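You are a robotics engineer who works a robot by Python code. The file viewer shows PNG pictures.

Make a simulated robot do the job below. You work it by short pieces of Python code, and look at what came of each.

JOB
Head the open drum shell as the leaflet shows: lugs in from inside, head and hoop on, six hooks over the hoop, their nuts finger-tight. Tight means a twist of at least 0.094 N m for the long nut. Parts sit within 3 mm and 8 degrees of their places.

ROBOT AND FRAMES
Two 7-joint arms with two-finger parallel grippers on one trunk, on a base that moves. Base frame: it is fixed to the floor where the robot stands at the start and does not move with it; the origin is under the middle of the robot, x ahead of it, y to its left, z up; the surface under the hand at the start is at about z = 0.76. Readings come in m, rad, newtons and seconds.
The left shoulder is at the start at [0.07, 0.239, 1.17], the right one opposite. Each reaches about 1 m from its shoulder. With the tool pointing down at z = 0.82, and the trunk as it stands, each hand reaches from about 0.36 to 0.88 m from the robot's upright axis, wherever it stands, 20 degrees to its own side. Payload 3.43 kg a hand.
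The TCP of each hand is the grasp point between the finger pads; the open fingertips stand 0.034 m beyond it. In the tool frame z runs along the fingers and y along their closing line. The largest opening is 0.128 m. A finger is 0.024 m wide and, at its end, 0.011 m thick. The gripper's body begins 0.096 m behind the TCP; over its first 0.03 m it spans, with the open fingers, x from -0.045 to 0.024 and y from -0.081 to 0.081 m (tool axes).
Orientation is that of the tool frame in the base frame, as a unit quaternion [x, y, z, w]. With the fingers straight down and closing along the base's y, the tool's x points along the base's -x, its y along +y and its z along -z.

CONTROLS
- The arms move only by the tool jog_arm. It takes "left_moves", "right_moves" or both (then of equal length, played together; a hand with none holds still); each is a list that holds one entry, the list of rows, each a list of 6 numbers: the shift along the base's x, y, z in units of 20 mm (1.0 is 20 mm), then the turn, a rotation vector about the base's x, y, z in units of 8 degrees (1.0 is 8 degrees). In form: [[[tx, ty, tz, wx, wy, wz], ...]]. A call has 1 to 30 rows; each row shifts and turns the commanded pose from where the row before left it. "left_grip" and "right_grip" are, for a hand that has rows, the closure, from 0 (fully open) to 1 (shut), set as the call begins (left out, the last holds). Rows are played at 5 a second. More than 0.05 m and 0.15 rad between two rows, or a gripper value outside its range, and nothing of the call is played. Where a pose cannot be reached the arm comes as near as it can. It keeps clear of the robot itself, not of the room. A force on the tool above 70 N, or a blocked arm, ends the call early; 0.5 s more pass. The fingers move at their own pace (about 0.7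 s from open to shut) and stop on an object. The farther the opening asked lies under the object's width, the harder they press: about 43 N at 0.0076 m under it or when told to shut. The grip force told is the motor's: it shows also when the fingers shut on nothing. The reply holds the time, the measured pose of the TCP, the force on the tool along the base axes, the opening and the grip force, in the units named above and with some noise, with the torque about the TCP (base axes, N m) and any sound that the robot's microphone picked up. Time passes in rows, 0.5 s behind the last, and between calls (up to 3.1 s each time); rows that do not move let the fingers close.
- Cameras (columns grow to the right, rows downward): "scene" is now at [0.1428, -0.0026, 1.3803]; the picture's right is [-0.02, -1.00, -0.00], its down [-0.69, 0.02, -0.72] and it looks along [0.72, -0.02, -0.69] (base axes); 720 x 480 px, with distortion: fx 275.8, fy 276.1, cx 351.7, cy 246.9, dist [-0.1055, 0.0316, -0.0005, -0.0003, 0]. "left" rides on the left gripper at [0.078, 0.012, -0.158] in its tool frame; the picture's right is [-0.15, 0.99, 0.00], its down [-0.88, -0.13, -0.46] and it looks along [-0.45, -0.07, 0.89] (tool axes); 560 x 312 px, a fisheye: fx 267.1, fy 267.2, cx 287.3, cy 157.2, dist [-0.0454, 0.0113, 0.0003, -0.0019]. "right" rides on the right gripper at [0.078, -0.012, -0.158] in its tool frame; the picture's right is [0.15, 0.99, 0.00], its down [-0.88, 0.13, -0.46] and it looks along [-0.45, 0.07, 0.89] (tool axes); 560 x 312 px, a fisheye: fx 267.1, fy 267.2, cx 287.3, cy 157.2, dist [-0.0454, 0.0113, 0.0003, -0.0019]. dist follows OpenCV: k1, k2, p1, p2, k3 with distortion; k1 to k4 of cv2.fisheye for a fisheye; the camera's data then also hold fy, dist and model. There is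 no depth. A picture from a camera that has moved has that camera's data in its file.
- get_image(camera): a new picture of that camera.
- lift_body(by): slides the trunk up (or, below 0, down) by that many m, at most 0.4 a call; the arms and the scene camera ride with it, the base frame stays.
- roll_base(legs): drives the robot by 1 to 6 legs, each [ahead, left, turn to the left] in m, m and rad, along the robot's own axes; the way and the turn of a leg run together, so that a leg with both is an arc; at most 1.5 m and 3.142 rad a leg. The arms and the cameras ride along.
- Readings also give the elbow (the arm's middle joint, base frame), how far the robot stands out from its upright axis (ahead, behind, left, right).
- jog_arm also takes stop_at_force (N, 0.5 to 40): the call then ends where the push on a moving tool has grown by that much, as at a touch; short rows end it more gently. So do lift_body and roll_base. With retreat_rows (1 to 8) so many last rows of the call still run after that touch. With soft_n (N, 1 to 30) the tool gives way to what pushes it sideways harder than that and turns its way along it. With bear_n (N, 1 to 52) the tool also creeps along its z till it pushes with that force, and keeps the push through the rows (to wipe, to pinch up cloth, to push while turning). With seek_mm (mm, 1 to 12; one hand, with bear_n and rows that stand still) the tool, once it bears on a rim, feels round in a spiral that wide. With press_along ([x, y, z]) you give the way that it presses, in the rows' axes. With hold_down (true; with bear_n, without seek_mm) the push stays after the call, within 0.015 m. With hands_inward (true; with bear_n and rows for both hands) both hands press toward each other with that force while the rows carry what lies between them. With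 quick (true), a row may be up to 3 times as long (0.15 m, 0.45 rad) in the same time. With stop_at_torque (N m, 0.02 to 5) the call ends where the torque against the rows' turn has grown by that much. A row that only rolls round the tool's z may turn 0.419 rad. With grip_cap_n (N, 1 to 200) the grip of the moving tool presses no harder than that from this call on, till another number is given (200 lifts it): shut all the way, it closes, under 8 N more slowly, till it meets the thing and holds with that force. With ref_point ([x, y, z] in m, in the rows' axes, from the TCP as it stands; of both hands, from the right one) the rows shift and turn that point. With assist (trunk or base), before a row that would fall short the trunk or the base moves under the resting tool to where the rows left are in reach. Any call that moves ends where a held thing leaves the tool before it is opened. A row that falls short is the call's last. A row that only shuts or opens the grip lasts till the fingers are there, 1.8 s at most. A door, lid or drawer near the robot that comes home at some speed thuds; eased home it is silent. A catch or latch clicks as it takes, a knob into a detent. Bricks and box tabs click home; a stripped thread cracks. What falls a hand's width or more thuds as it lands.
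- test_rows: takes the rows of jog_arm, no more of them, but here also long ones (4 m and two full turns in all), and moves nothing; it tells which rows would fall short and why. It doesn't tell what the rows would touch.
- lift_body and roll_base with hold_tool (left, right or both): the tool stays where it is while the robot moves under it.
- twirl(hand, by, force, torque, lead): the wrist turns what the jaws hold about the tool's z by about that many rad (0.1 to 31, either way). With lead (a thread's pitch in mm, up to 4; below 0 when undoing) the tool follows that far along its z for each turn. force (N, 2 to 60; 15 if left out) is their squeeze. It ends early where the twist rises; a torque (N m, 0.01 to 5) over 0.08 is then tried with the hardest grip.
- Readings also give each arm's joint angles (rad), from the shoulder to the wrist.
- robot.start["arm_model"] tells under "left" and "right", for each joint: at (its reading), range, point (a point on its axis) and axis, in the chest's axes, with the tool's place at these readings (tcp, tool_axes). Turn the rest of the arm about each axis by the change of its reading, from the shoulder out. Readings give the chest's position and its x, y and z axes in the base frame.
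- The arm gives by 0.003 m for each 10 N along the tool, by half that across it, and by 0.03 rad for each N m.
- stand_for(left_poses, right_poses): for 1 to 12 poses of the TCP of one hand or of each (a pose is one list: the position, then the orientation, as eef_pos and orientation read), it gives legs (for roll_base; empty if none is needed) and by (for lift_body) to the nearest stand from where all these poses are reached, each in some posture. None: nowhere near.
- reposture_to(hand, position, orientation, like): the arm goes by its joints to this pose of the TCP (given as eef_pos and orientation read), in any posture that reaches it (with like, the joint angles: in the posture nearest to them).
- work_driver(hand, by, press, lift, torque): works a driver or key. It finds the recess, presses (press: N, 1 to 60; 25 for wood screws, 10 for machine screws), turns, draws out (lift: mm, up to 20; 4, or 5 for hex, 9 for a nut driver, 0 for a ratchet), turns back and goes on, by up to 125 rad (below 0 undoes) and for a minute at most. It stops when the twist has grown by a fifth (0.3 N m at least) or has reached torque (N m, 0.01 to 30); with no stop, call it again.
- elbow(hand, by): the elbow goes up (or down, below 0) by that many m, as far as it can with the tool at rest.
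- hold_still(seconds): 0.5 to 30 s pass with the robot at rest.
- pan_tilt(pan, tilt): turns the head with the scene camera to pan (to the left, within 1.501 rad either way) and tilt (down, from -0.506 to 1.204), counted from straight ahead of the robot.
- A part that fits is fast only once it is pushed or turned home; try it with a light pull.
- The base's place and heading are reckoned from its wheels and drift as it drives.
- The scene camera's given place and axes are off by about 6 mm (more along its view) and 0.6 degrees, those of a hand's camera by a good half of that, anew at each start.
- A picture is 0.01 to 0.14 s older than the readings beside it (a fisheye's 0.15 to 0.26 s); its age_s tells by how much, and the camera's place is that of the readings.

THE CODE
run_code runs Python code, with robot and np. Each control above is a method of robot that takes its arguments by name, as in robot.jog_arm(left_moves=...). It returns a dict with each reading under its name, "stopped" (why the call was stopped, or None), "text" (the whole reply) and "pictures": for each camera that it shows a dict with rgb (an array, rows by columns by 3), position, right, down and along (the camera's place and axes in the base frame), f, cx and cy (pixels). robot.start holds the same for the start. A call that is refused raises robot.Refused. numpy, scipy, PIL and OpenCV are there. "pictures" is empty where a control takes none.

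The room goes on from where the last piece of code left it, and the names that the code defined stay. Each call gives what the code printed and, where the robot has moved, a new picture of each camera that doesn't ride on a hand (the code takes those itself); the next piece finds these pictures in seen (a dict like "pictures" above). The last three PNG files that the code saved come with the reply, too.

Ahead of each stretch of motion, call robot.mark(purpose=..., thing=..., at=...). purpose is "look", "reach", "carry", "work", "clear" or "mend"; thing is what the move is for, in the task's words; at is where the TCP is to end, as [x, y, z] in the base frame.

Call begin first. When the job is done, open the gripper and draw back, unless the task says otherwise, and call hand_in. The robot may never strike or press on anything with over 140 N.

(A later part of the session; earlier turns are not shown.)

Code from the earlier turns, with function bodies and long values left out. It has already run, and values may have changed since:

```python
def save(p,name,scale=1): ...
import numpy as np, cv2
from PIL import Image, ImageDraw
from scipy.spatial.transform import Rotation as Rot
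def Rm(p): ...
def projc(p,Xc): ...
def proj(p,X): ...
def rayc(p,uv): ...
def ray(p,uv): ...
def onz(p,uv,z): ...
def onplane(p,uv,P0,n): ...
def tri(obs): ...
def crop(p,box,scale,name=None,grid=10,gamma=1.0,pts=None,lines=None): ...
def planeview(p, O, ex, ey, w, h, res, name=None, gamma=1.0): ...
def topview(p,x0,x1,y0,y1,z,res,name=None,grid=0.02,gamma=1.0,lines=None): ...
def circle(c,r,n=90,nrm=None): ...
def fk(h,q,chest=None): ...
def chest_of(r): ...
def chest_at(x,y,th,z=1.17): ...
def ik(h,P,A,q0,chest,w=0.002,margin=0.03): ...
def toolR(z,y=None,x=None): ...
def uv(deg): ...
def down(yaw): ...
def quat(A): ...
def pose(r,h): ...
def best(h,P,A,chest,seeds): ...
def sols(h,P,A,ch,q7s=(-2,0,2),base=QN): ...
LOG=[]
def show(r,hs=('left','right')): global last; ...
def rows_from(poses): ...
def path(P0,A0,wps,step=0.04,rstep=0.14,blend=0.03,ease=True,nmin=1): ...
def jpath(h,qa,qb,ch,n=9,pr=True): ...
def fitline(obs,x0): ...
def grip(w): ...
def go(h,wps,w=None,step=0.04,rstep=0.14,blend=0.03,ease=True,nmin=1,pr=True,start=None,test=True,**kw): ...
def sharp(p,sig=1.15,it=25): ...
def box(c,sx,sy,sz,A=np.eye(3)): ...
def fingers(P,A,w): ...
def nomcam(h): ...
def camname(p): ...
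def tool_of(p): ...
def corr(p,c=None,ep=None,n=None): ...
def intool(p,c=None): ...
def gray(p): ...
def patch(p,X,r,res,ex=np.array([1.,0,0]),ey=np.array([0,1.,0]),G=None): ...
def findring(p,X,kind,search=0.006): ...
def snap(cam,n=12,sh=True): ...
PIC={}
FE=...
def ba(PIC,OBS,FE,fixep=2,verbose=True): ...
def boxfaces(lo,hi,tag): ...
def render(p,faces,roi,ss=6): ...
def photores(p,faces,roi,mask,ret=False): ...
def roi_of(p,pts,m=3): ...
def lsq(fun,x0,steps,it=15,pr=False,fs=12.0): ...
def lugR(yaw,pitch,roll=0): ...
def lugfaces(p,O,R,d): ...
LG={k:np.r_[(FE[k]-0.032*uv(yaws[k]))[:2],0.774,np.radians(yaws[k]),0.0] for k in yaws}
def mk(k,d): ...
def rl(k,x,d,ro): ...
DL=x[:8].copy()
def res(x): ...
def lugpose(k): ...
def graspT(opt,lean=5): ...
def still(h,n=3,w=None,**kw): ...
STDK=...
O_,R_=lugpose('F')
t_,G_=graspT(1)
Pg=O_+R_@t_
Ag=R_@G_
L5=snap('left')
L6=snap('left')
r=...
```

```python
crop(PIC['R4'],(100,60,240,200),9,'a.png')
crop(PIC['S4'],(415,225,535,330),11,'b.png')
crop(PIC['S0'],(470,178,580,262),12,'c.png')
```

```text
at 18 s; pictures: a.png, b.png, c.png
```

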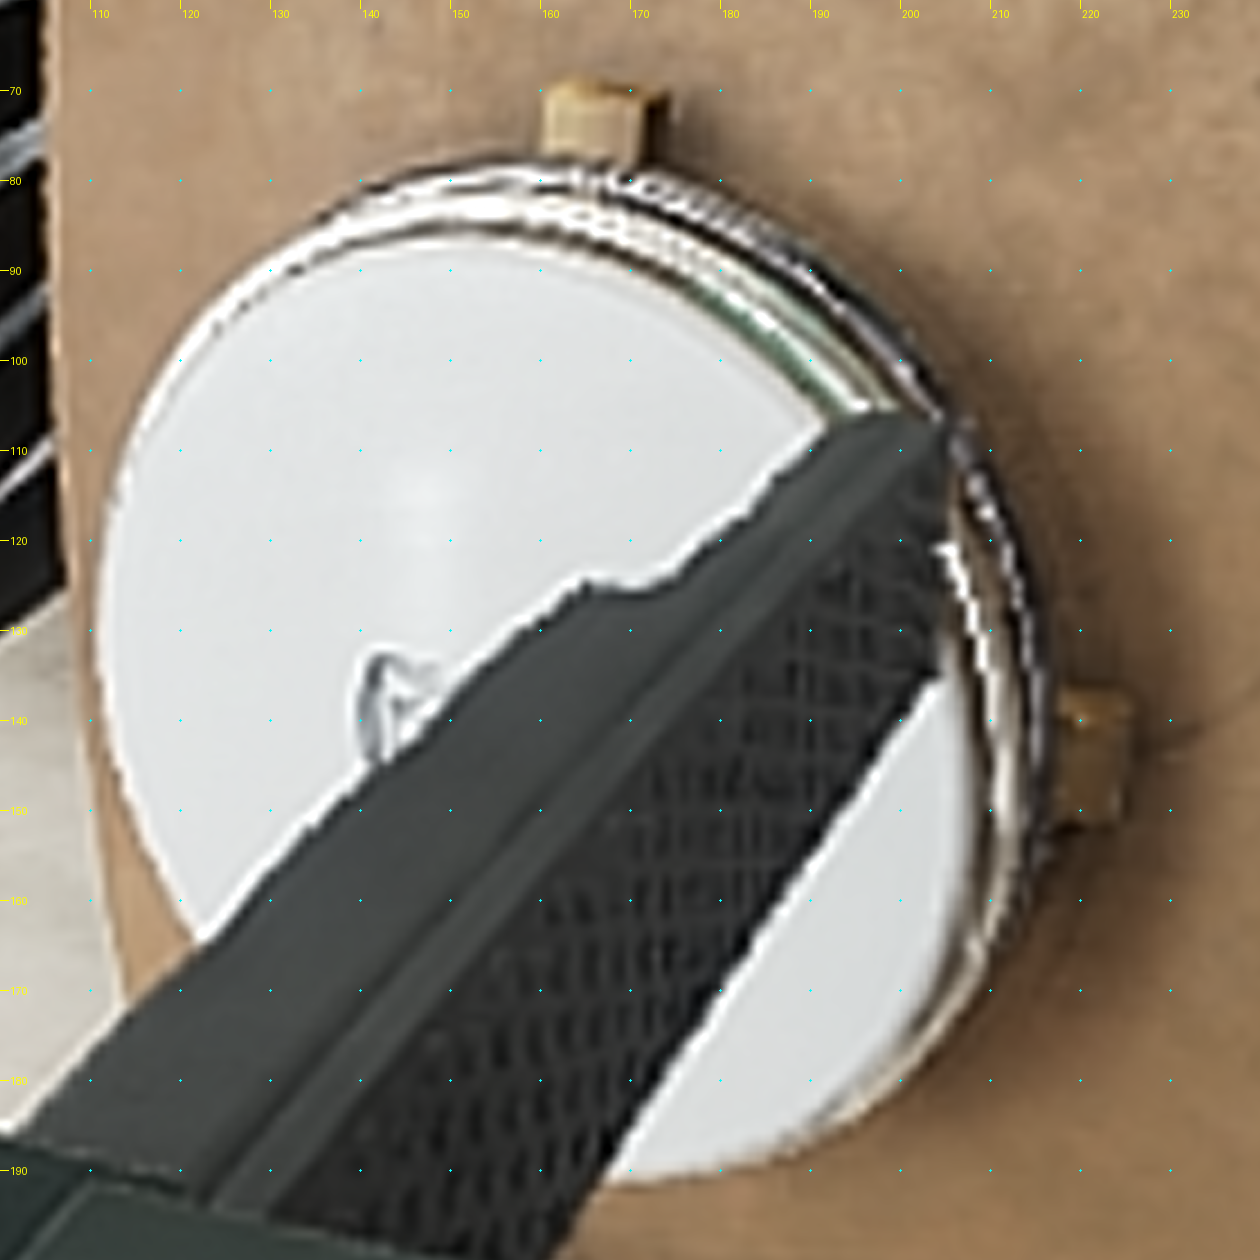

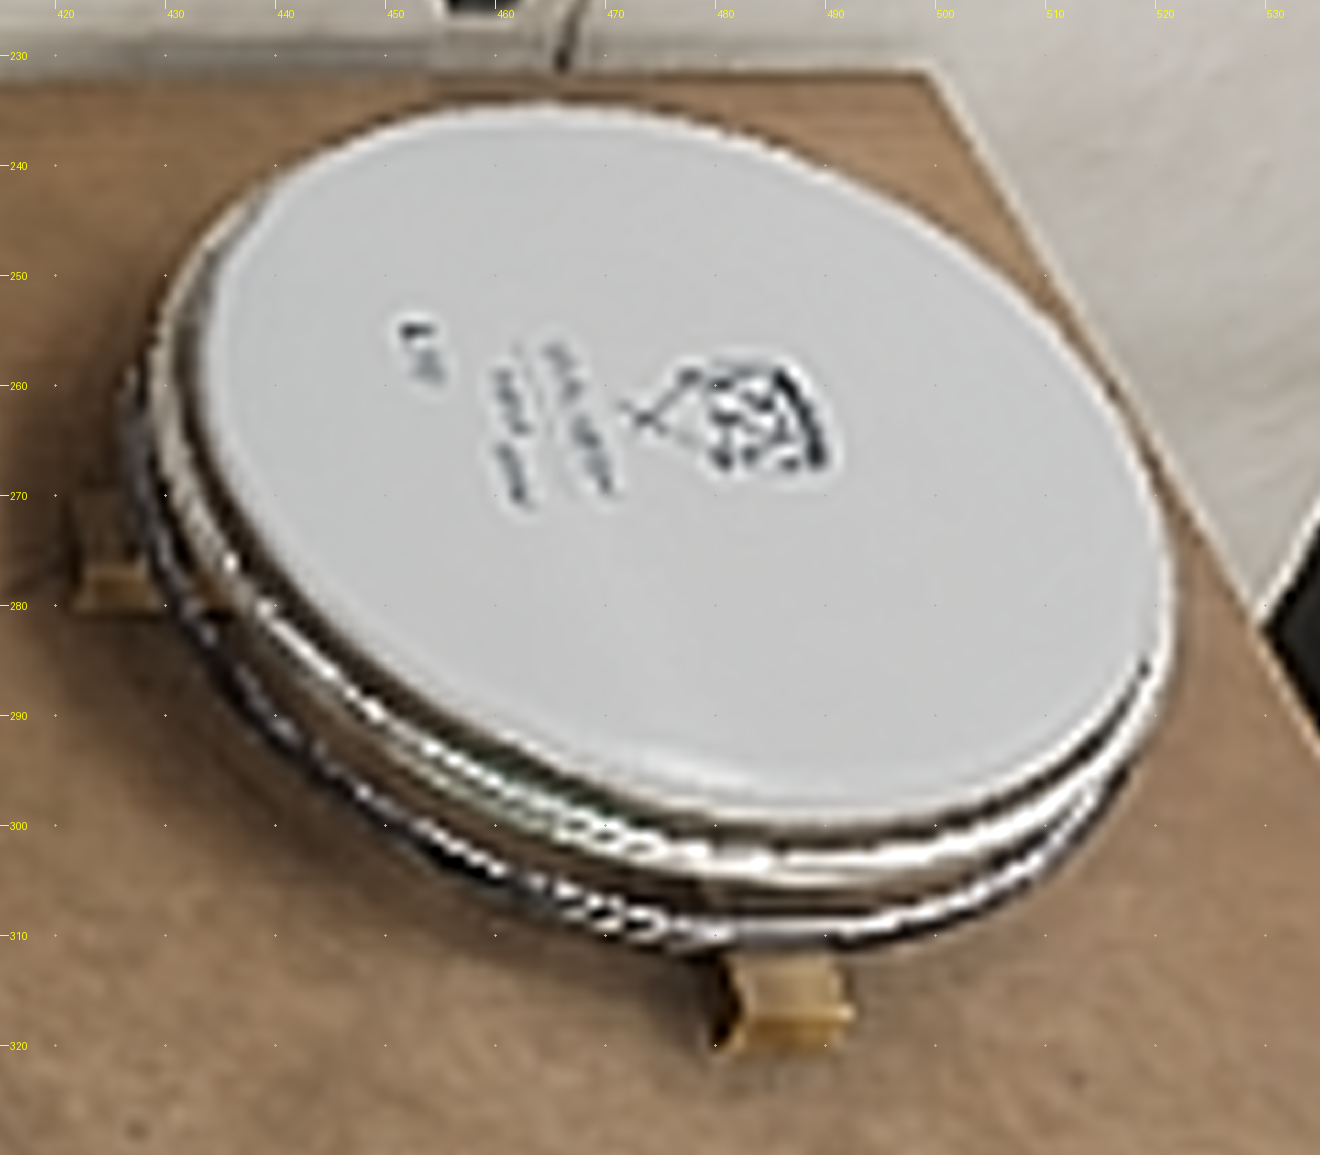

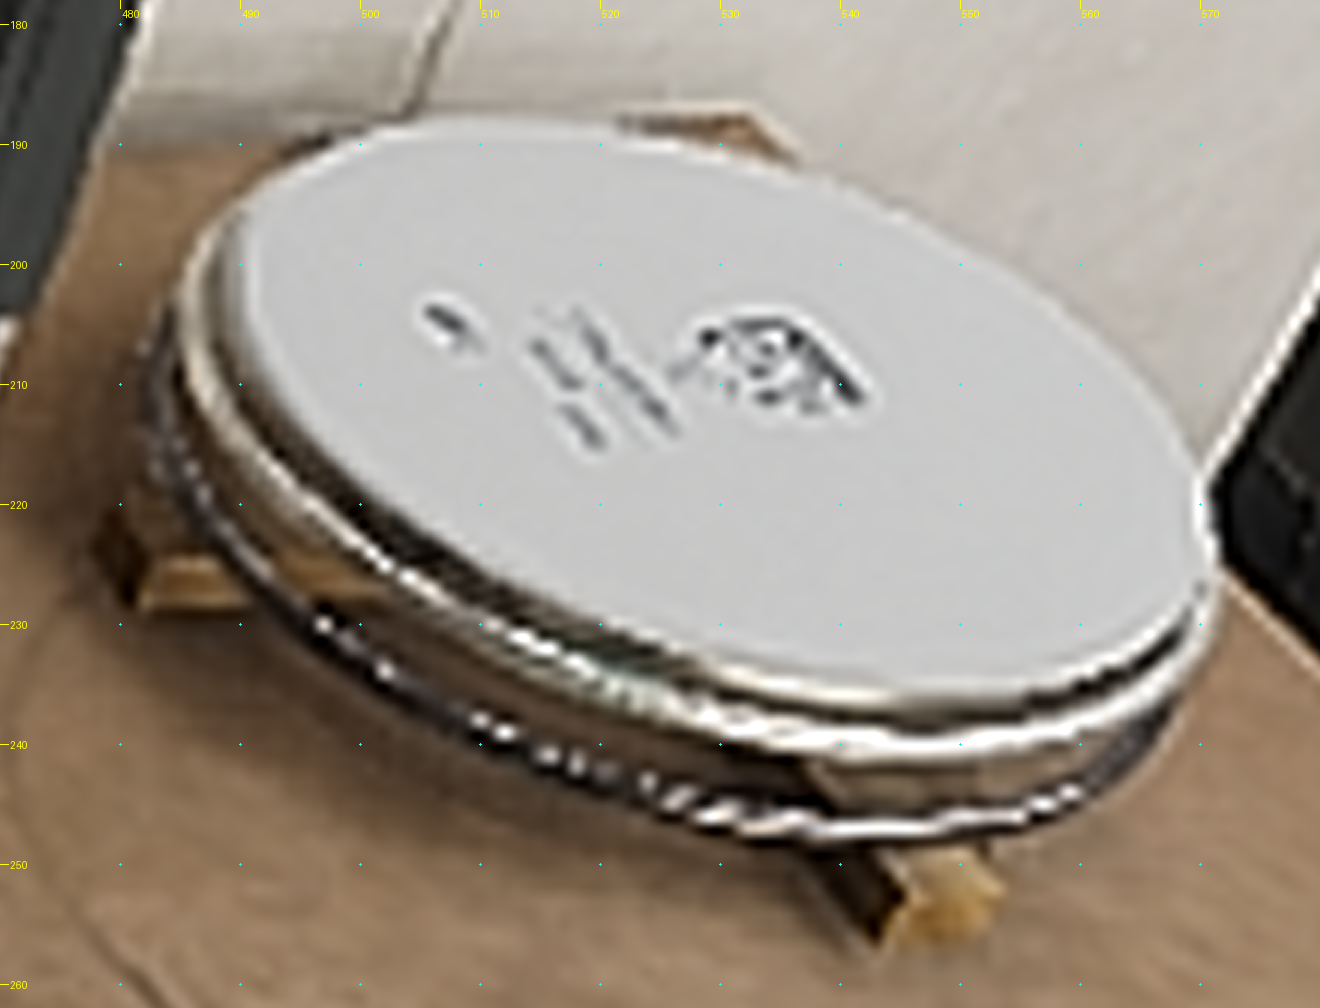

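```python
DL=np.array([0.012,0.020,0.0146,0.0418,0.0145,0.0085,0.0322,0.0])
def fit_inhand(p,O0,R0,free_z=False,show_=None):
    q=intool(p); 
    def mkpose(x): return O0+R0@np.array([x[0],x[1],x[3] if free_z else 0]),R0@lugR(x[2],0)
    def faces(x): return lugfaces(q,*mkpose(x),DL)
    pts=np.array([O0+R0@[a,b,c_] for a in(0.005,0.042) for b in(-0.007,0.007) for c_ in(-0.004,0.004)])
    ro=roi_of(q,pts,3)
    x,rms=lsq(lambda x:photores(q,faces(x),*ro),[0,0,0,0][:4 if free_z else 3],[3e-4,3e-4,0.008,5e-4][:4 if free_z else 3])
    print('inhand corr',np.round(x*1000,2),rms)
    return mkpose(x)
Pt,At=np.array([0.5464,0.3378,0.8077]),tool_of(L6)[1]
Oh,Rh=At.T@(np.r_[LG['F'][:2],0.778]-Pt),At.T@lugR(LG['F'][3],0)
Oh,Rh=fit_inhand(L6,Oh,Rh); print(Oh,Rh)
CD=np.array([0.6997,-0.1505,0]); AZ=12.8; ZS=0.9397; RI=0.128
def lugtarget(i,rsh,dz=0,dt=0):
    a=AZ+60*i; O=CD+rsh*uv(a)+dt*uv(a+90)+[0,0,ZS+dz]; A=lugR(np.radians(a),0)@Rh.T; return O-A@Oh,A
def both(lw,rw,lgrip=None,rgrip=None,step=0.04,rstep=0.14,blend=0.04,dry=False,settle=0,**kw):
    pl=path(*pose(last,'left'),lw,step=step,rstep=rstep,blend=blend); pr_=path(*pose(last,'right'),rw,step=step,rstep=rstep,blend=blend)
    n=max(len(pl),len(pr_))-1
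    pl=path(*pose(last,'left'),lw,step=step,rstep=rstep,blend=blend,nmin=n); pr_=path(*pose(last,'right'),rw,step=step,rstep=rstep,blend=blend,nmin=n)
    a,b=rows_from(pl)+[[0.]*6]*settle,rows_from(pr_)+[[0.]*6]*settle
    t=robot.test_rows(left_moves=[a],right_moves=[b])['text']; 
    if dry or 'every row is in reach' not in t: print(len(a),t); return None
    k=dict(kw)
    if lgrip is not None: k['left_grip']=grip(lgrip)
    if rgrip is not None: k['right_grip']=grip(rgrip)
    r=robot.jog_arm(left_moves=[a],right_moves=[b],**k); show(r); return r
Pi,Ai=lugtarget(3,0.072); P0,A0=pose(last,'left'); print(Pi)
lw=[(P0+[0,0,0.06],None),([0.565,0.24,0.98],None),([0.61,0.05,1.10],Ai),(np.r_[Pi[:2]+[0.015,0],1.10],Ai),(Pi,Ai)]
Ar=toolR([np.sin(0.9)*0.995,np.sin(0.9)*0.1,-np.cos(0.9)],x=[-1,-0.1,-1])
rw=[([0.63,-0.55,1.12],None),([0.68,-0.62,0.92],Ar)]
both(lw,rw,dry=True)
q=np.array(last['left_joint angles']); ch=chest_of(last)
for P_,A_ in path(P0,A0,lw)[::2]:
    q,e_=ik('left',P_,A_,q,ch); pts=fk('left',q,ch)[2]; print(np.round(P_,2),np.round(q,2),np.round(pts[3],2),np.round(pts[5],2),round(e_,3))
q=np.array(last['right_joint angles'])
for P_,A_ in path(*pose(last,'right'),rw)[::3]:
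    q,e_=ik('right',P_,A_,q,ch); pts=fk('right',q,ch)[2]; print(np.round(P_,2),np.round(q,2),np.round(pts[3],2),np.round(pts[5],2),round(e_,3))
```

```text
inhand corr [ -0.78   1.3  -28.62] 18.396492971464035
[ 0.0145 -0.0014  0.0312] [[ 0.9949  0.0372  0.0938]
 [ 0.0375 -0.9993 -0.0015]
 [ 0.0937  0.005  -0.9956]]
[ 0.6459 -0.1606  0.9694]
21 right hand would fall short: row 20 (row 20: joint 5 at its end (1 is at the shoulder); short by 0.007 m and 0.035 rad; another posture of the arm reaches the last pose; with assist the robot looks for a place from which the rows are in reach)
[0.55 0.34 0.81] [ 0.43  1.18 -0.61  1.58  1.22 -1.53  0.1 ] [0.24 0.35 1.1 ] [0.57 0.34 1.04] 0.0
[0.55 0.33 0.86] [ 0.49  1.23 -0.58  1.67  1.28 -1.63  0.15] [0.23 0.36 1.12] [0.57 0.33 1.1 ] 0.0
[0.56 0.29 0.93] [ 0.59  1.21 -0.56  1.81  1.32 -1.79  0.29] [0.25 0.36 1.13] [0.58 0.29 1.16] 0.0
[0.57 0.23 0.98] [ 0.73  1.14 -0.55  1.91  1.38 -1.97  0.46] [0.29 0.35 1.12] [0.59 0.23 1.22] 0.0
[0.58 0.17 1.03] [ 1.01  1.09 -0.79  1.98  1.51 -1.98  0.77] [0.33 0.34 1.15] [0.6  0.17 1.26] 0.0
[0.6  0.1  1.07] [ 1.27  1.01 -1.01  2.01  1.63 -1.96  1.06] [0.38 0.32 1.19] [0.62 0.11 1.3 ] 0.0
[0.61 0.04 1.1 ] [ 1.38  0.86 -1.06  2.    1.7  -1.98  1.31] [0.44 0.29 1.21] [0.63 0.04 1.33] 0.0
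[ 0.63 -0.04  1.1 ] [ 1.41  0.68 -1.1   1.96  1.69 -1.97  1.45] [0.5  0.24 1.21] [ 0.65 -0.04  1.33] 0.0
[ 0.65 -0.12  1.1 ] [ 1.43  0.51 -1.14  1.89  1.67 -1.96  1.55] [0.54 0.17 1.21] [ 0.67 -0.11  1.33] 0.0
[ 0.66 -0.16  1.07] [ 1.39  0.42 -1.19  1.85  1.59 -1.91  1.58] [0.56 0.14 1.19] [ 0.68 -0.15  1.3 ] 0.0
[ 0.65 -0.16  0.99] [ 1.27  0.45 -1.25  1.89  1.47 -1.83  1.56] [0.54 0.15 1.14] [ 0.67 -0.15  1.22] 0.0
[ 0.65 -0.36  1.2 ] [ 1.88  0.57 -1.46  1.95 -1.22  1.73 -1.72] [ 0.6  -0.69  1.37] [ 0.65 -0.36  1.43] 0.0
[ 0.64 -0.45  1.16] [ 1.82  0.8  -1.47  2.1  -1.27  1.72 -1.82] [ 0.56 -0.78  1.33] [ 0.64 -0.45  1.4 ] 0.0
[ 0.63 -0.55  1.11] [ 1.74  1.07 -1.49  2.2  -1.39  1.69 -1.99] [ 0.49 -0.86  1.29] [ 0.63 -0.55  1.35] 0.0
[ 0.65 -0.58  1.02] [ 1.53  1.27 -1.58  2.43 -2.01  1.38 -1.94] [ 0.42 -0.9   1.25] [ 0.56 -0.59  1.24] 0.0
[ 0.68 -0.62  0.93] [ 0.28  1.29 -0.7   2.43 -2.83  1.13 -1.93] [ 0.33 -0.92  1.12] [ 0.5  -0.63  1.09] 0.0
at 18 s; pictures: scene
```

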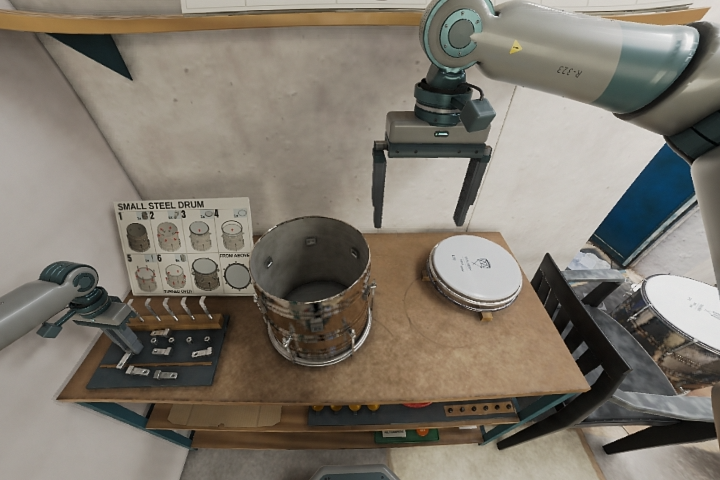

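```python
print(tri([(PIC['S4'],(487.5,317)),(PIC['S0'],(549,252.5)),(PIC['R4'],(165.5,71.5))]))
print('logo',tri([(PIC['S4'],(474,263)),(PIC['S0'],(526.5,208.5))]),tri([(PIC['S4'],(453,255.5)),(PIC['S0'],(507,204.5))]))
Oh=np.array([0.0145,0,0.0312]); a=np.radians(5.4); Rh=np.array([[np.cos(a),0,np.sin(a)],[0,-1,0],[np.sin(a),0,-np.cos(a)]])
q=intool(L6); crop(q,(240,50,320,145),12,'a.png',gamma=0.8,lines=[np.r_[f[1],f[1][:1]] for f in lugfaces(q,Oh,Rh,DL) if f[0] in('s+z','h+z','eye','ck')])
Pi,Ai=lugtarget(3,0.072); print(Pi)
lw=[(P0+[0,0,0.06],None),([0.565,0.24,0.98],None),([0.61,0.05,1.10],Ai),(np.r_[Pi[:2]+[0.015,0],1.10],Ai),(Pi,Ai)]
Ar=toolR([0.5*0.995,-0.5*0.1,-0.866],x=[-1,0.1,-1])
rw=[([0.63,-0.55,1.12],None),([0.67,-0.585,0.84],Ar)]
both(lw,rw,dry=True)
```

```text
(array([ 0.716 , -0.6341,  0.7781]), [[-0.4, -0.3], [0.3, 0.3], [-0.1, 0.1]])
logo (array([ 0.8822, -0.6183,  0.8275]), [[-0.3, -0.6], [0.4, 0.5]]) (array([ 0.9104, -0.5577,  0.8261]), [[-0.0, -0.1], [0.0, 0.1]])
[ 0.6464 -0.1626  0.9694]
21 every row is in reach
at 18 s; pictures: scene, a.png
```

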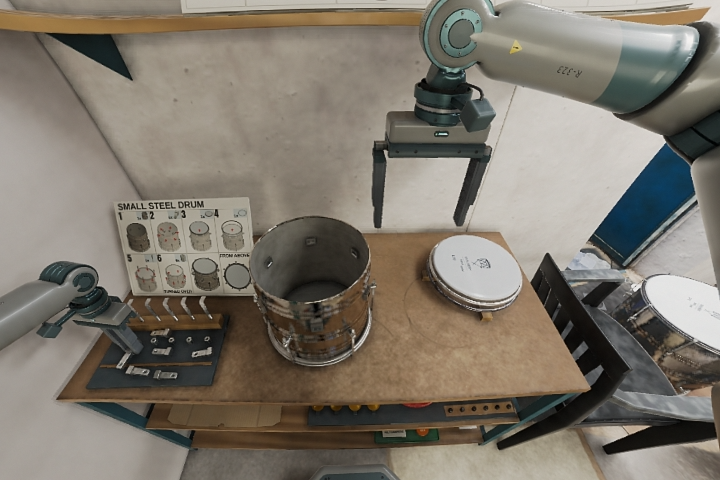

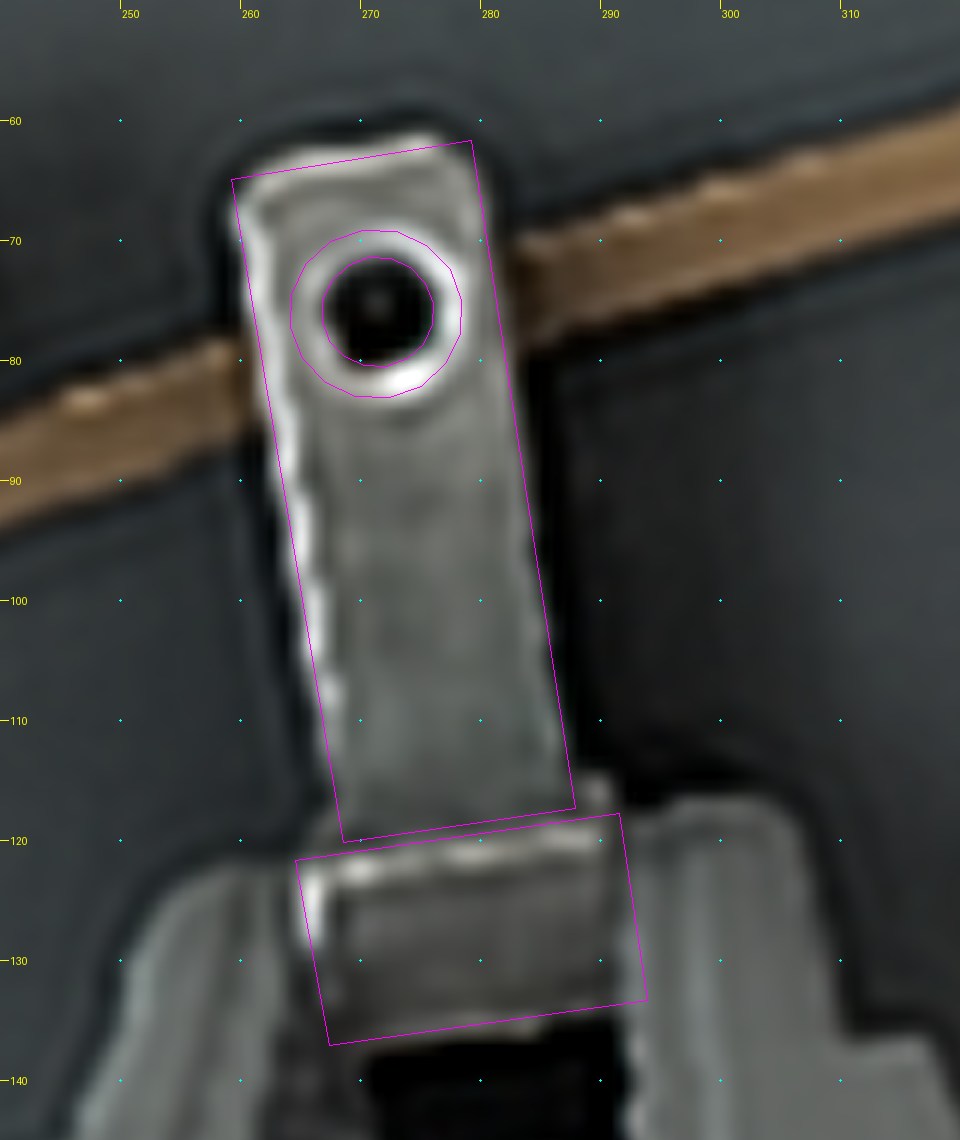

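```python
robot.mark(purpose='carry',thing='first lug to its socket',at=lugtarget(3,RI)[0].tolist())
r=both(lw,rw,settle=2)
L7=snap('left'); S7=snap('scene'); R7=snap('right')
def sockl(i,r0=RI,r1=0.143,w=0.015,h=0.009,W=0.027,H=0.022):
    a=AZ+60*i; c=CD+[0,0,ZS]; A=lugR(np.radians(a),0); return box(c+(r0+r1)/2*uv(a),r1-r0,W,H,A)+box(c+(r0+r1)/2*uv(a),r1-r0,w,h,A)
crop(L7,(150,0,400,180),6,'a.png',gamma=0.7,lines=sockl(3)+[circle(CD+[0,0,1.0204],0.1325)])
crop(R7,(0,0,560,312),2.8,'b.png',grid=20)
```

```text
t=23.8 stop=None
 left P=[ 0.6454 -0.1622  0.9698] z=[-0.091 -0.014 -0.996] x=[-0.972 -0.218  0.092] F=[0.2, -0.3, -1.1] T=[-0.02, -0.04, 0.0] w=0.0189 gf=43.3 q=[1.456, 0.485, -1.543, 1.909, 1.553, -1.585, 1.541] elb=[0.551, 0.1625, 1.2084]
 right P=[ 0.6696 -0.5858  0.8388] z=[ 0.5   -0.049 -0.864] x=[-0.86   0.09  -0.503] F=[0.0, 0.3, 0.4] T=[0.03, -0.02, 0.0] w=0.1281 gf=0.1 q=[1.162, 1.126, -1.782, 2.285, -2.66, 1.257, -1.503] elb=[0.4516, -0.8781, 1.1591]
at 24 s; pictures: scene, a.png, b.png
```

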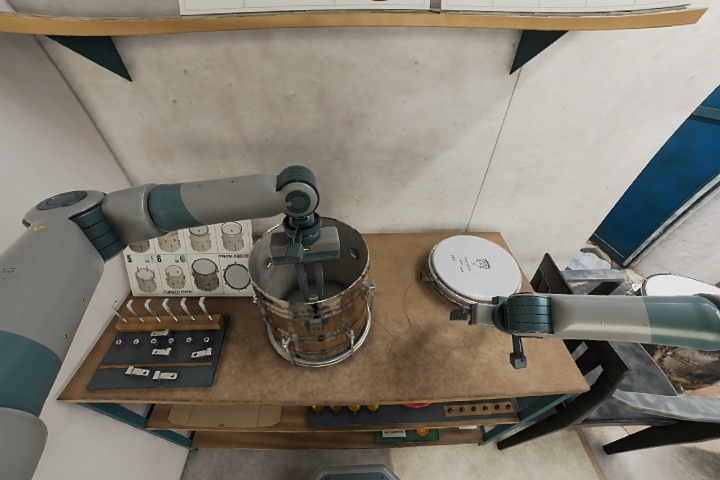

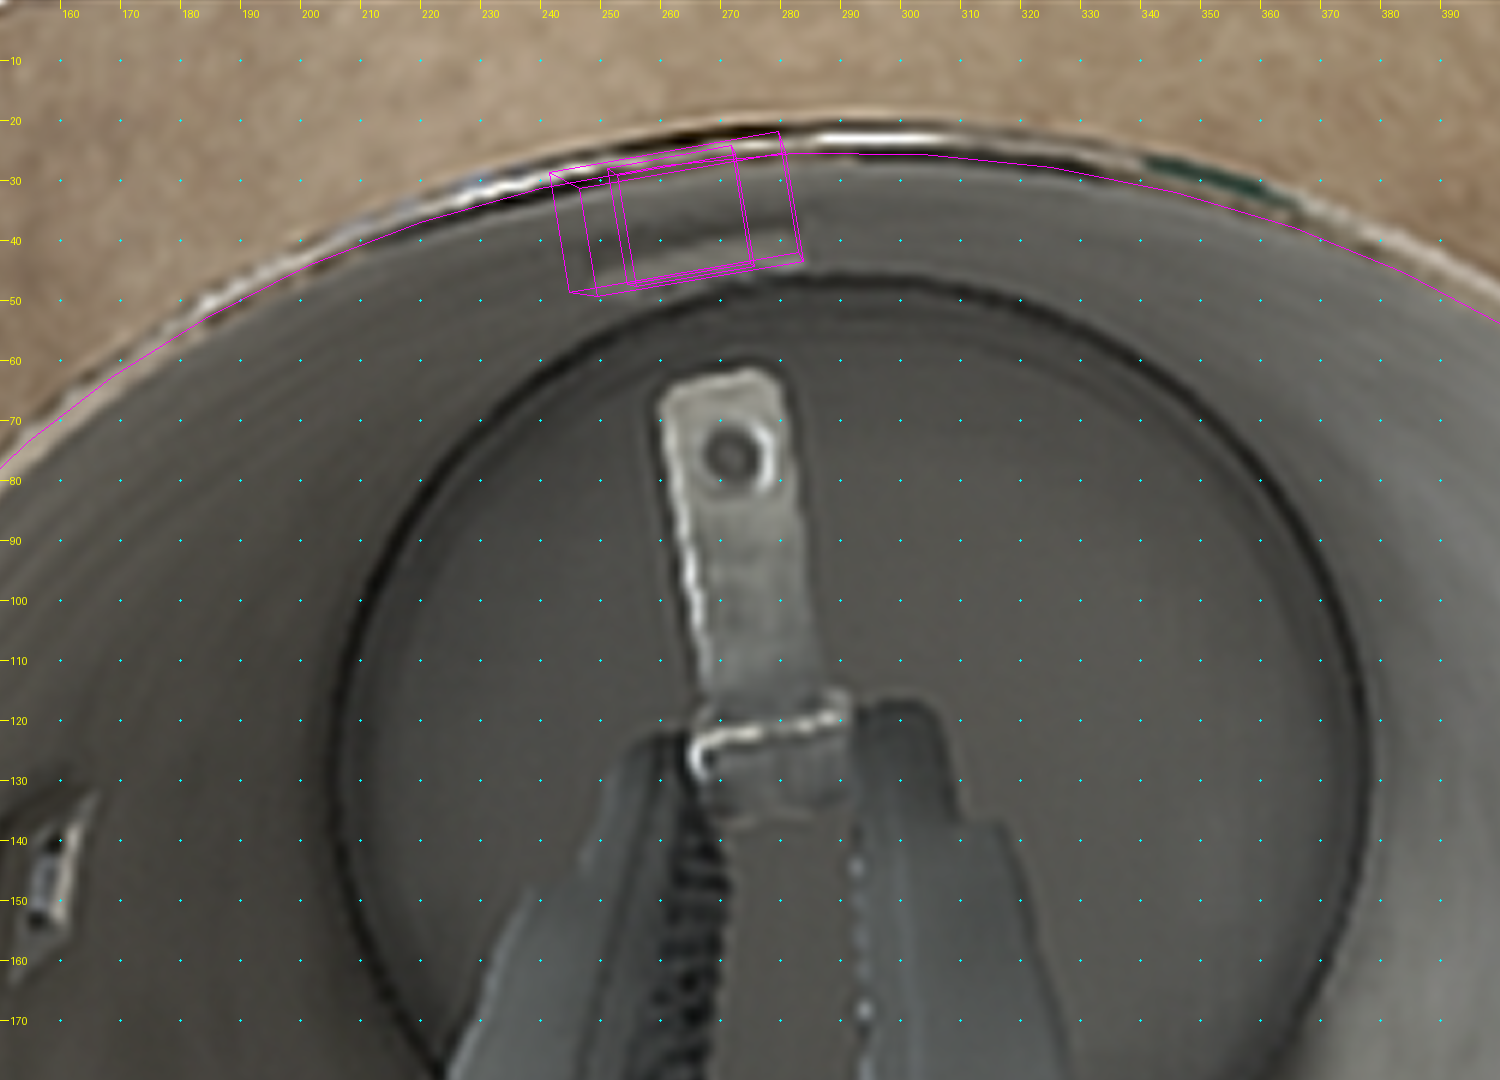

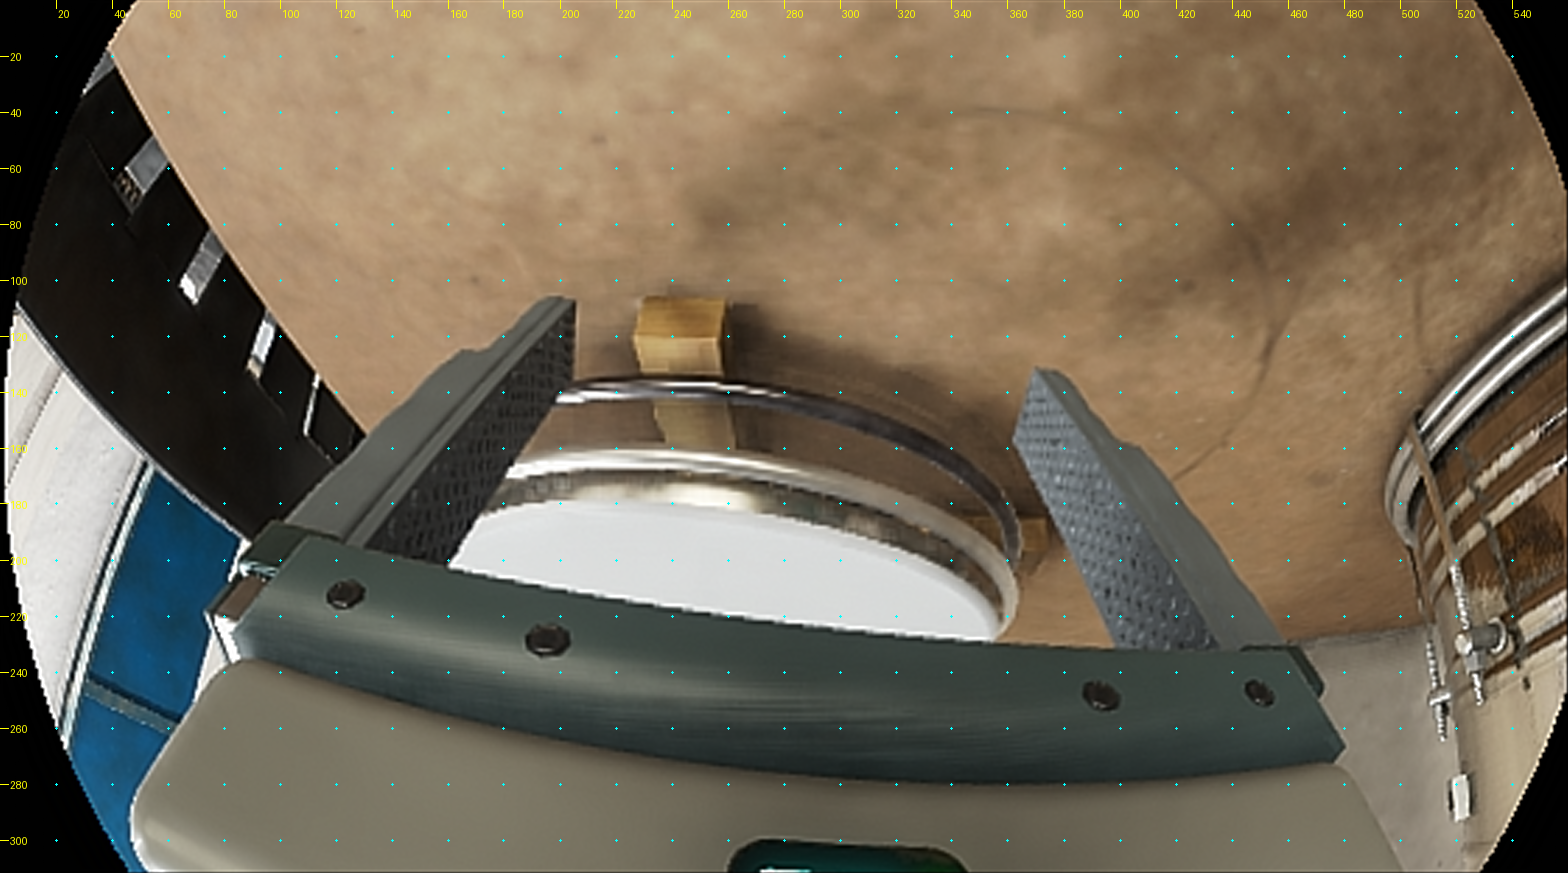

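```python
def enh(im,lo=1,hi=99):
    a=np.array(im).astype(np.float32); l,h=np.percentile(a,[lo,hi]); return Image.fromarray(np.clip((a-l)/(h-l)*255,0,255).astype(np.uint8))
def lugview(p,z,x0,x1,hw,res=0.0001,marks=True):
    """picture seen in the held lug's frame, plane z above its axis; tip direction up"""
    q=intool(p); im=planeview(q,Oh+Rh@[x1,hw,z],-Rh[:,1],-Rh[:,0],2*hw,x1-x0,res); im=enh(im); dr=ImageDraw.Draw(im)
    for y in np.arange(-hw,hw+1e-6,0.005):
        dr.text(((hw-y)/res-5,2),'%d'%round(y*1000),fill=(255,255,0))
        for x in np.arange(np.ceil(x0/0.005)*0.005,x1,0.005): dr.ellipse([(hw-y)/res-1,(x1-x)/res-1,(hw-y)/res+1,(x1-x)/res+1],fill=(0,255,255))
    for x in np.arange(np.ceil(x0/0.005)*0.005,x1,0.005): dr.text((2,(x1-x)/res-5),'%d'%round(x*1000),fill=(255,255,0))
    return im
L7=snap('left',32)
lugview(L7,0.010,0.03,0.08,0.03,0.00006).save('a.png')
crop(L7,(0,0,560,312),2.8,'b.png',grid=20,gamma=0.6,lines=sum([sockl(i) for i in(2,3,4)],[])+[circle(CD+[0,0,1.0204],0.1325)])
R7=snap('right',24)
crop(R7,(470,130,560,312),7,'c.png',lines=sum([sockl(i,w=0.001,h=0.001) for i in(5,)],[]))
```

```text
at 24 s; pictures: a.png, b.png, c.png
```

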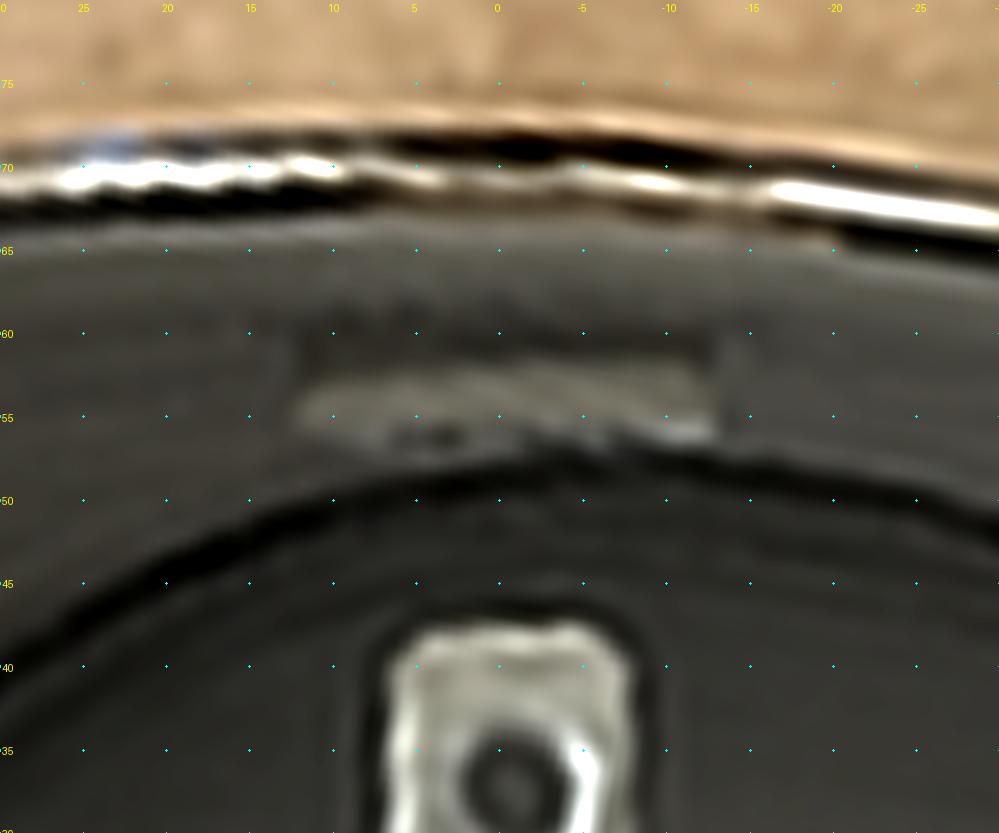

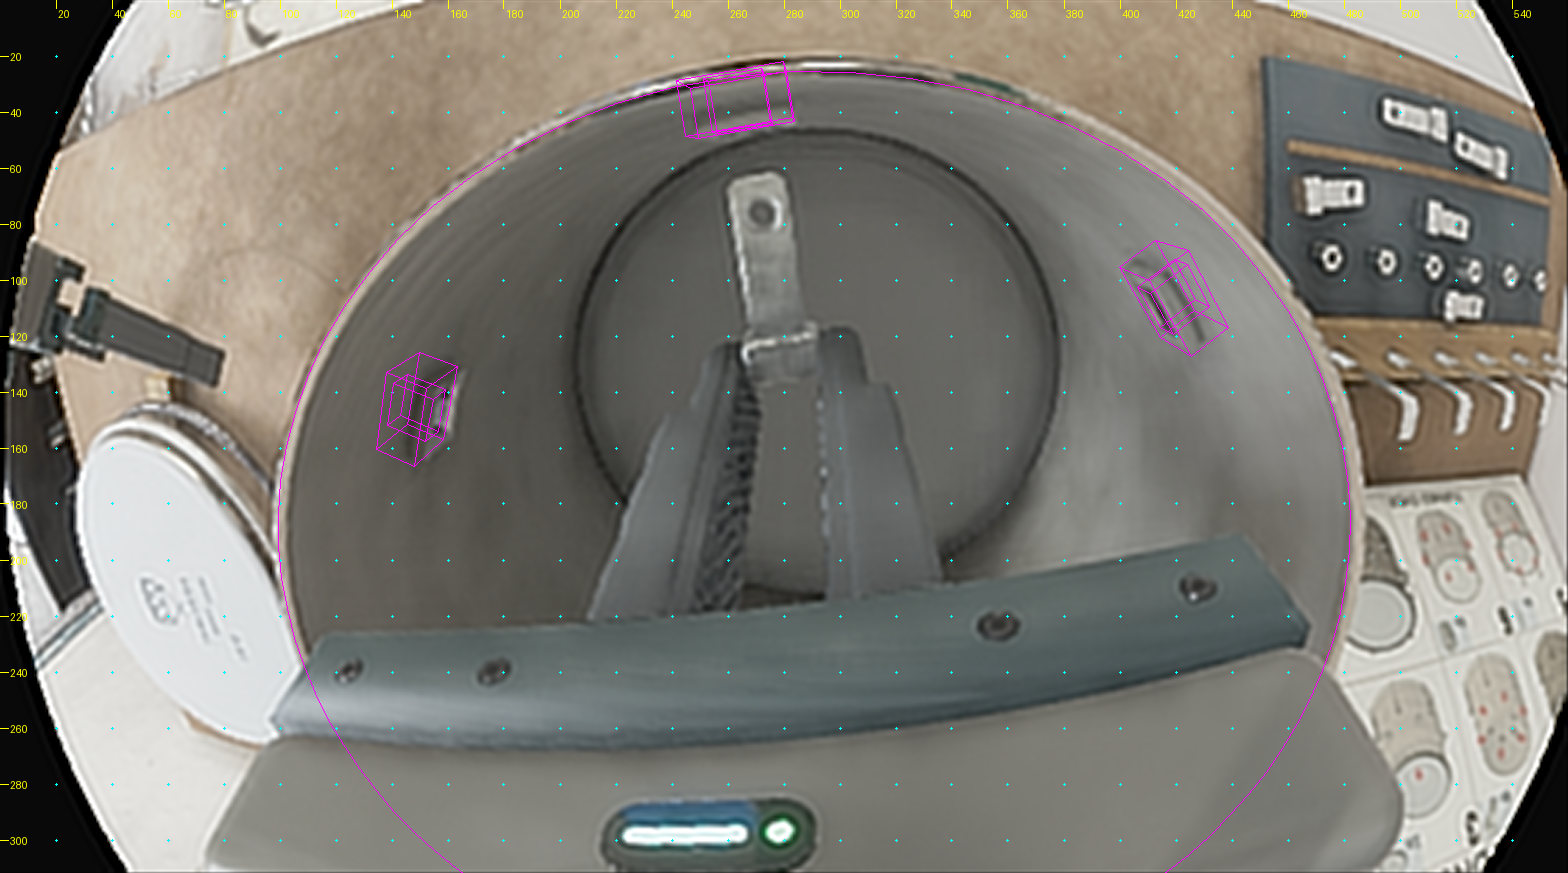

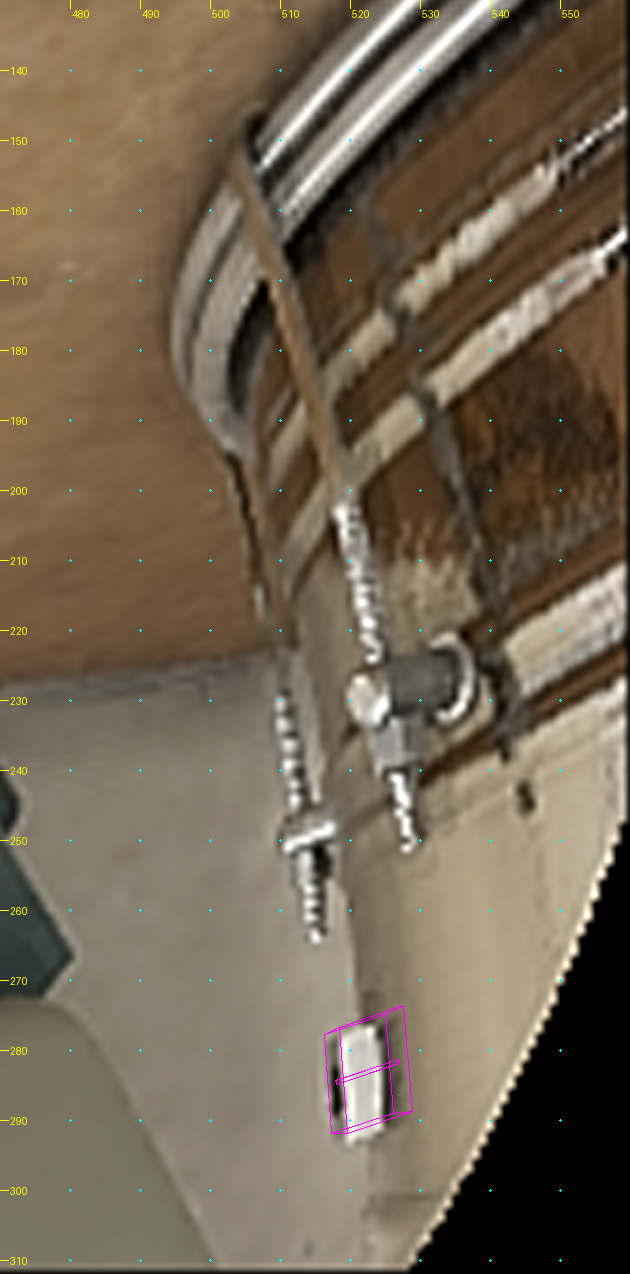

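```python
def lin(h,steps,**kw):
    rows=[[float(v) for v in np.r_[np.array(s)/0.02,0,0,0]] for s in steps]
    r=robot.jog_arm(**{h+'_moves':[rows]},**kw); show(r,[h])
    extra=[k for k in r if k not in STDK]
    if extra: print({k:r[k] for k in extra})
    return r
u=uv(AZ+180); tt=uv(AZ+270)
def rel(r=None):
    P,A=pose(r or last,'left'); return P+A@Oh
robot.mark(purpose='work',thing='push the first lug through its socket',at=lugtarget(3,0.126)[0].tolist())
r=lin('left',[u*0.005-tt*0.0002+[0,0,0.0003],u*0.004]+[u*0.0008]*14+[0*u]*3,stop_at_force=3)
O=rel(); print('r',(O-CD)@u,'t',(O-CD)@tt,'z',O[2]); print('F u,t,z',np.array(r['left_ft_force'])@np.array([u,tt,[0,0,1]]).T)
L8=snap('left'); lugview(L8,0.005,0.0,0.07,0.03,0.00007).save('a.png')
```

```text
t=26.3 stop=stopped in row 10 (left hand): the force on the tool changed by as much as was asked; the commanded pose now lies on the row's line, as far along as the tool got
 left P=[ 0.6338 -0.1655  0.9707] z=[-0.089 -0.014 -0.996] x=[-0.972 -0.218  0.09 ] F=[0.7, 0.5, -1.5] T=[0.01, -0.04, 0.01] w=0.0189 gf=42.6 q=[1.452, 0.489, -1.543, 1.95, 1.552, -1.587, 1.578] elb=[0.5444, 0.1618, 1.2091]
{'stopped in row 10 (left hand)': "the force on the tool changed by as much as was asked; the commanded pose now lies on the row's line, as far along as the tool got"}
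r 0.08482800459971246 t -0.0002012931460207194 z 0.9409286003091449
F u,t,z [-0.7934 -0.3325 -1.5   ]
at 26 s; pictures: scene, a.png
```

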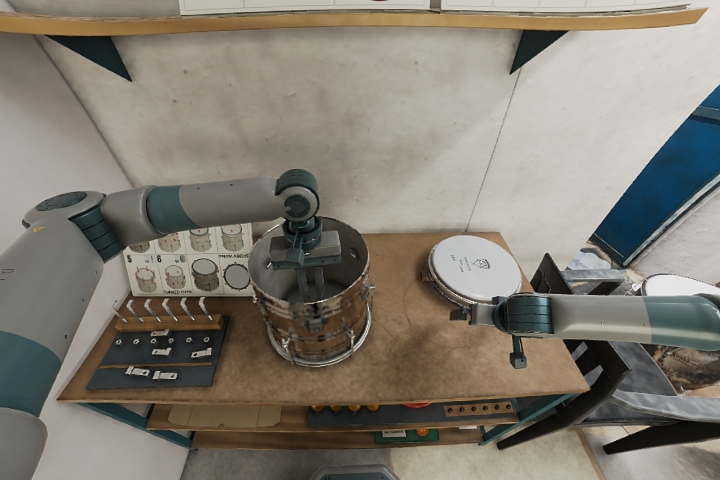

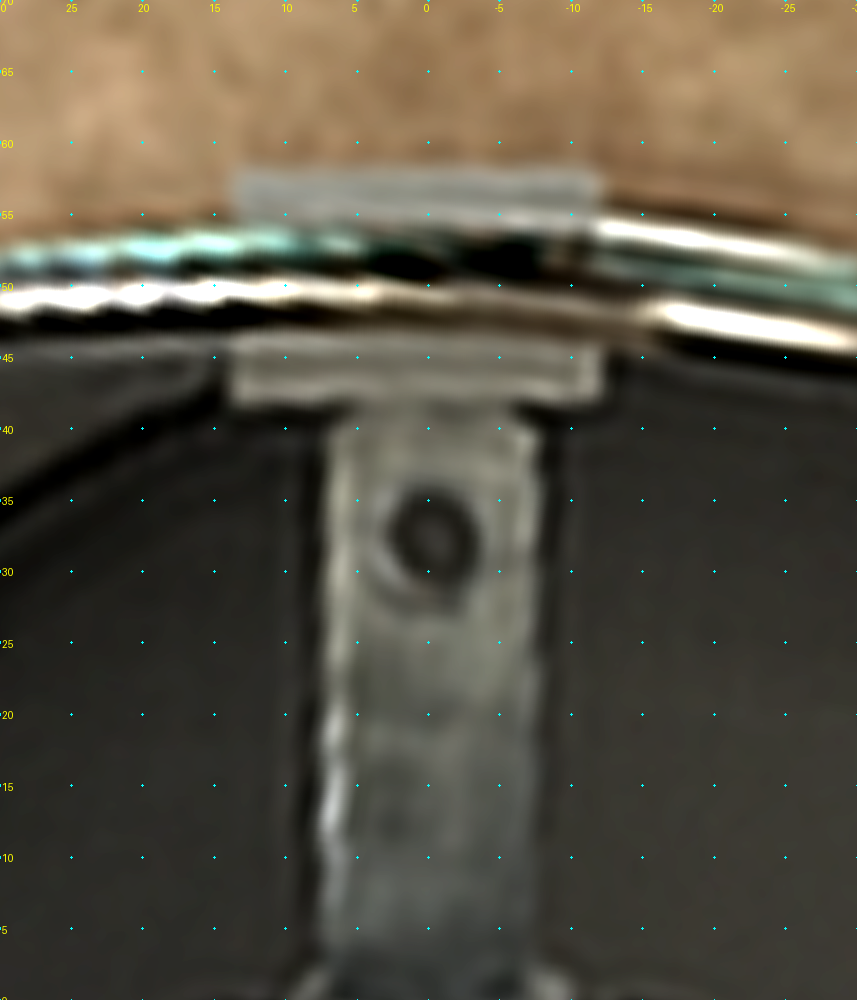

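```python
def st(i,r=None):
    r=r or last; a=AZ+60*i; u=uv(a); tt=uv(a+90); O=rel(r); P,A=pose(r,'left')
    print('r %.1f t %.1f z %.1f'%((O-CD)@u*1000,(O-CD)@tt*1000,O[2]*1000),'F u,t,z',np.round(np.array(r['left_ft_force'])@np.array([u,tt,[0,0,1]]).T,1),'T',np.round(np.array(r['left_ft_torque'])@np.array([u,tt,[0,0,1]]).T,2),'pitch %.1f roll %.1f yaw %.1f'%(np.degrees((A@Rh)[2,0]),np.degrees((A@Rh)[2,1]),np.degrees((A@Rh)[:,0]@tt)))
r=lin('left',[np.array([0,0,-0.002])+tt*0.0002]+[u*0.0008]*12+[0*u]*3,stop_at_force=4); st(3)
L8=snap('left'); lugview(L8,0.005,0.0,0.07,0.03,0.00007).save('a.png')
```

```text
t=29.7 stop=None
 left P=[ 0.6238 -0.1677  0.9681] z=[-0.085 -0.017 -0.996] x=[-0.972 -0.218  0.086] F=[1.8, -0.4, -3.7] T=[-0.01, -0.19, 0.05] w=0.0189 gf=43.4 q=[1.445, 0.49, -1.545, 1.986, 1.539, -1.581, 1.613] elb=[0.548, 0.1614, 1.205]
{'left_mean force': [1.69, -0.97, -3.79], 'right_mean force': [-0.45, -0.21, 0.07]}
r 95.0 t -0.1 z 938.3 F u,t,z [-1.7  0.8 -3.7] T [0.05 0.18 0.05] pitch -0.5 roll -0.1 yaw -0.2
at 30 s; pictures: scene, a.png
```

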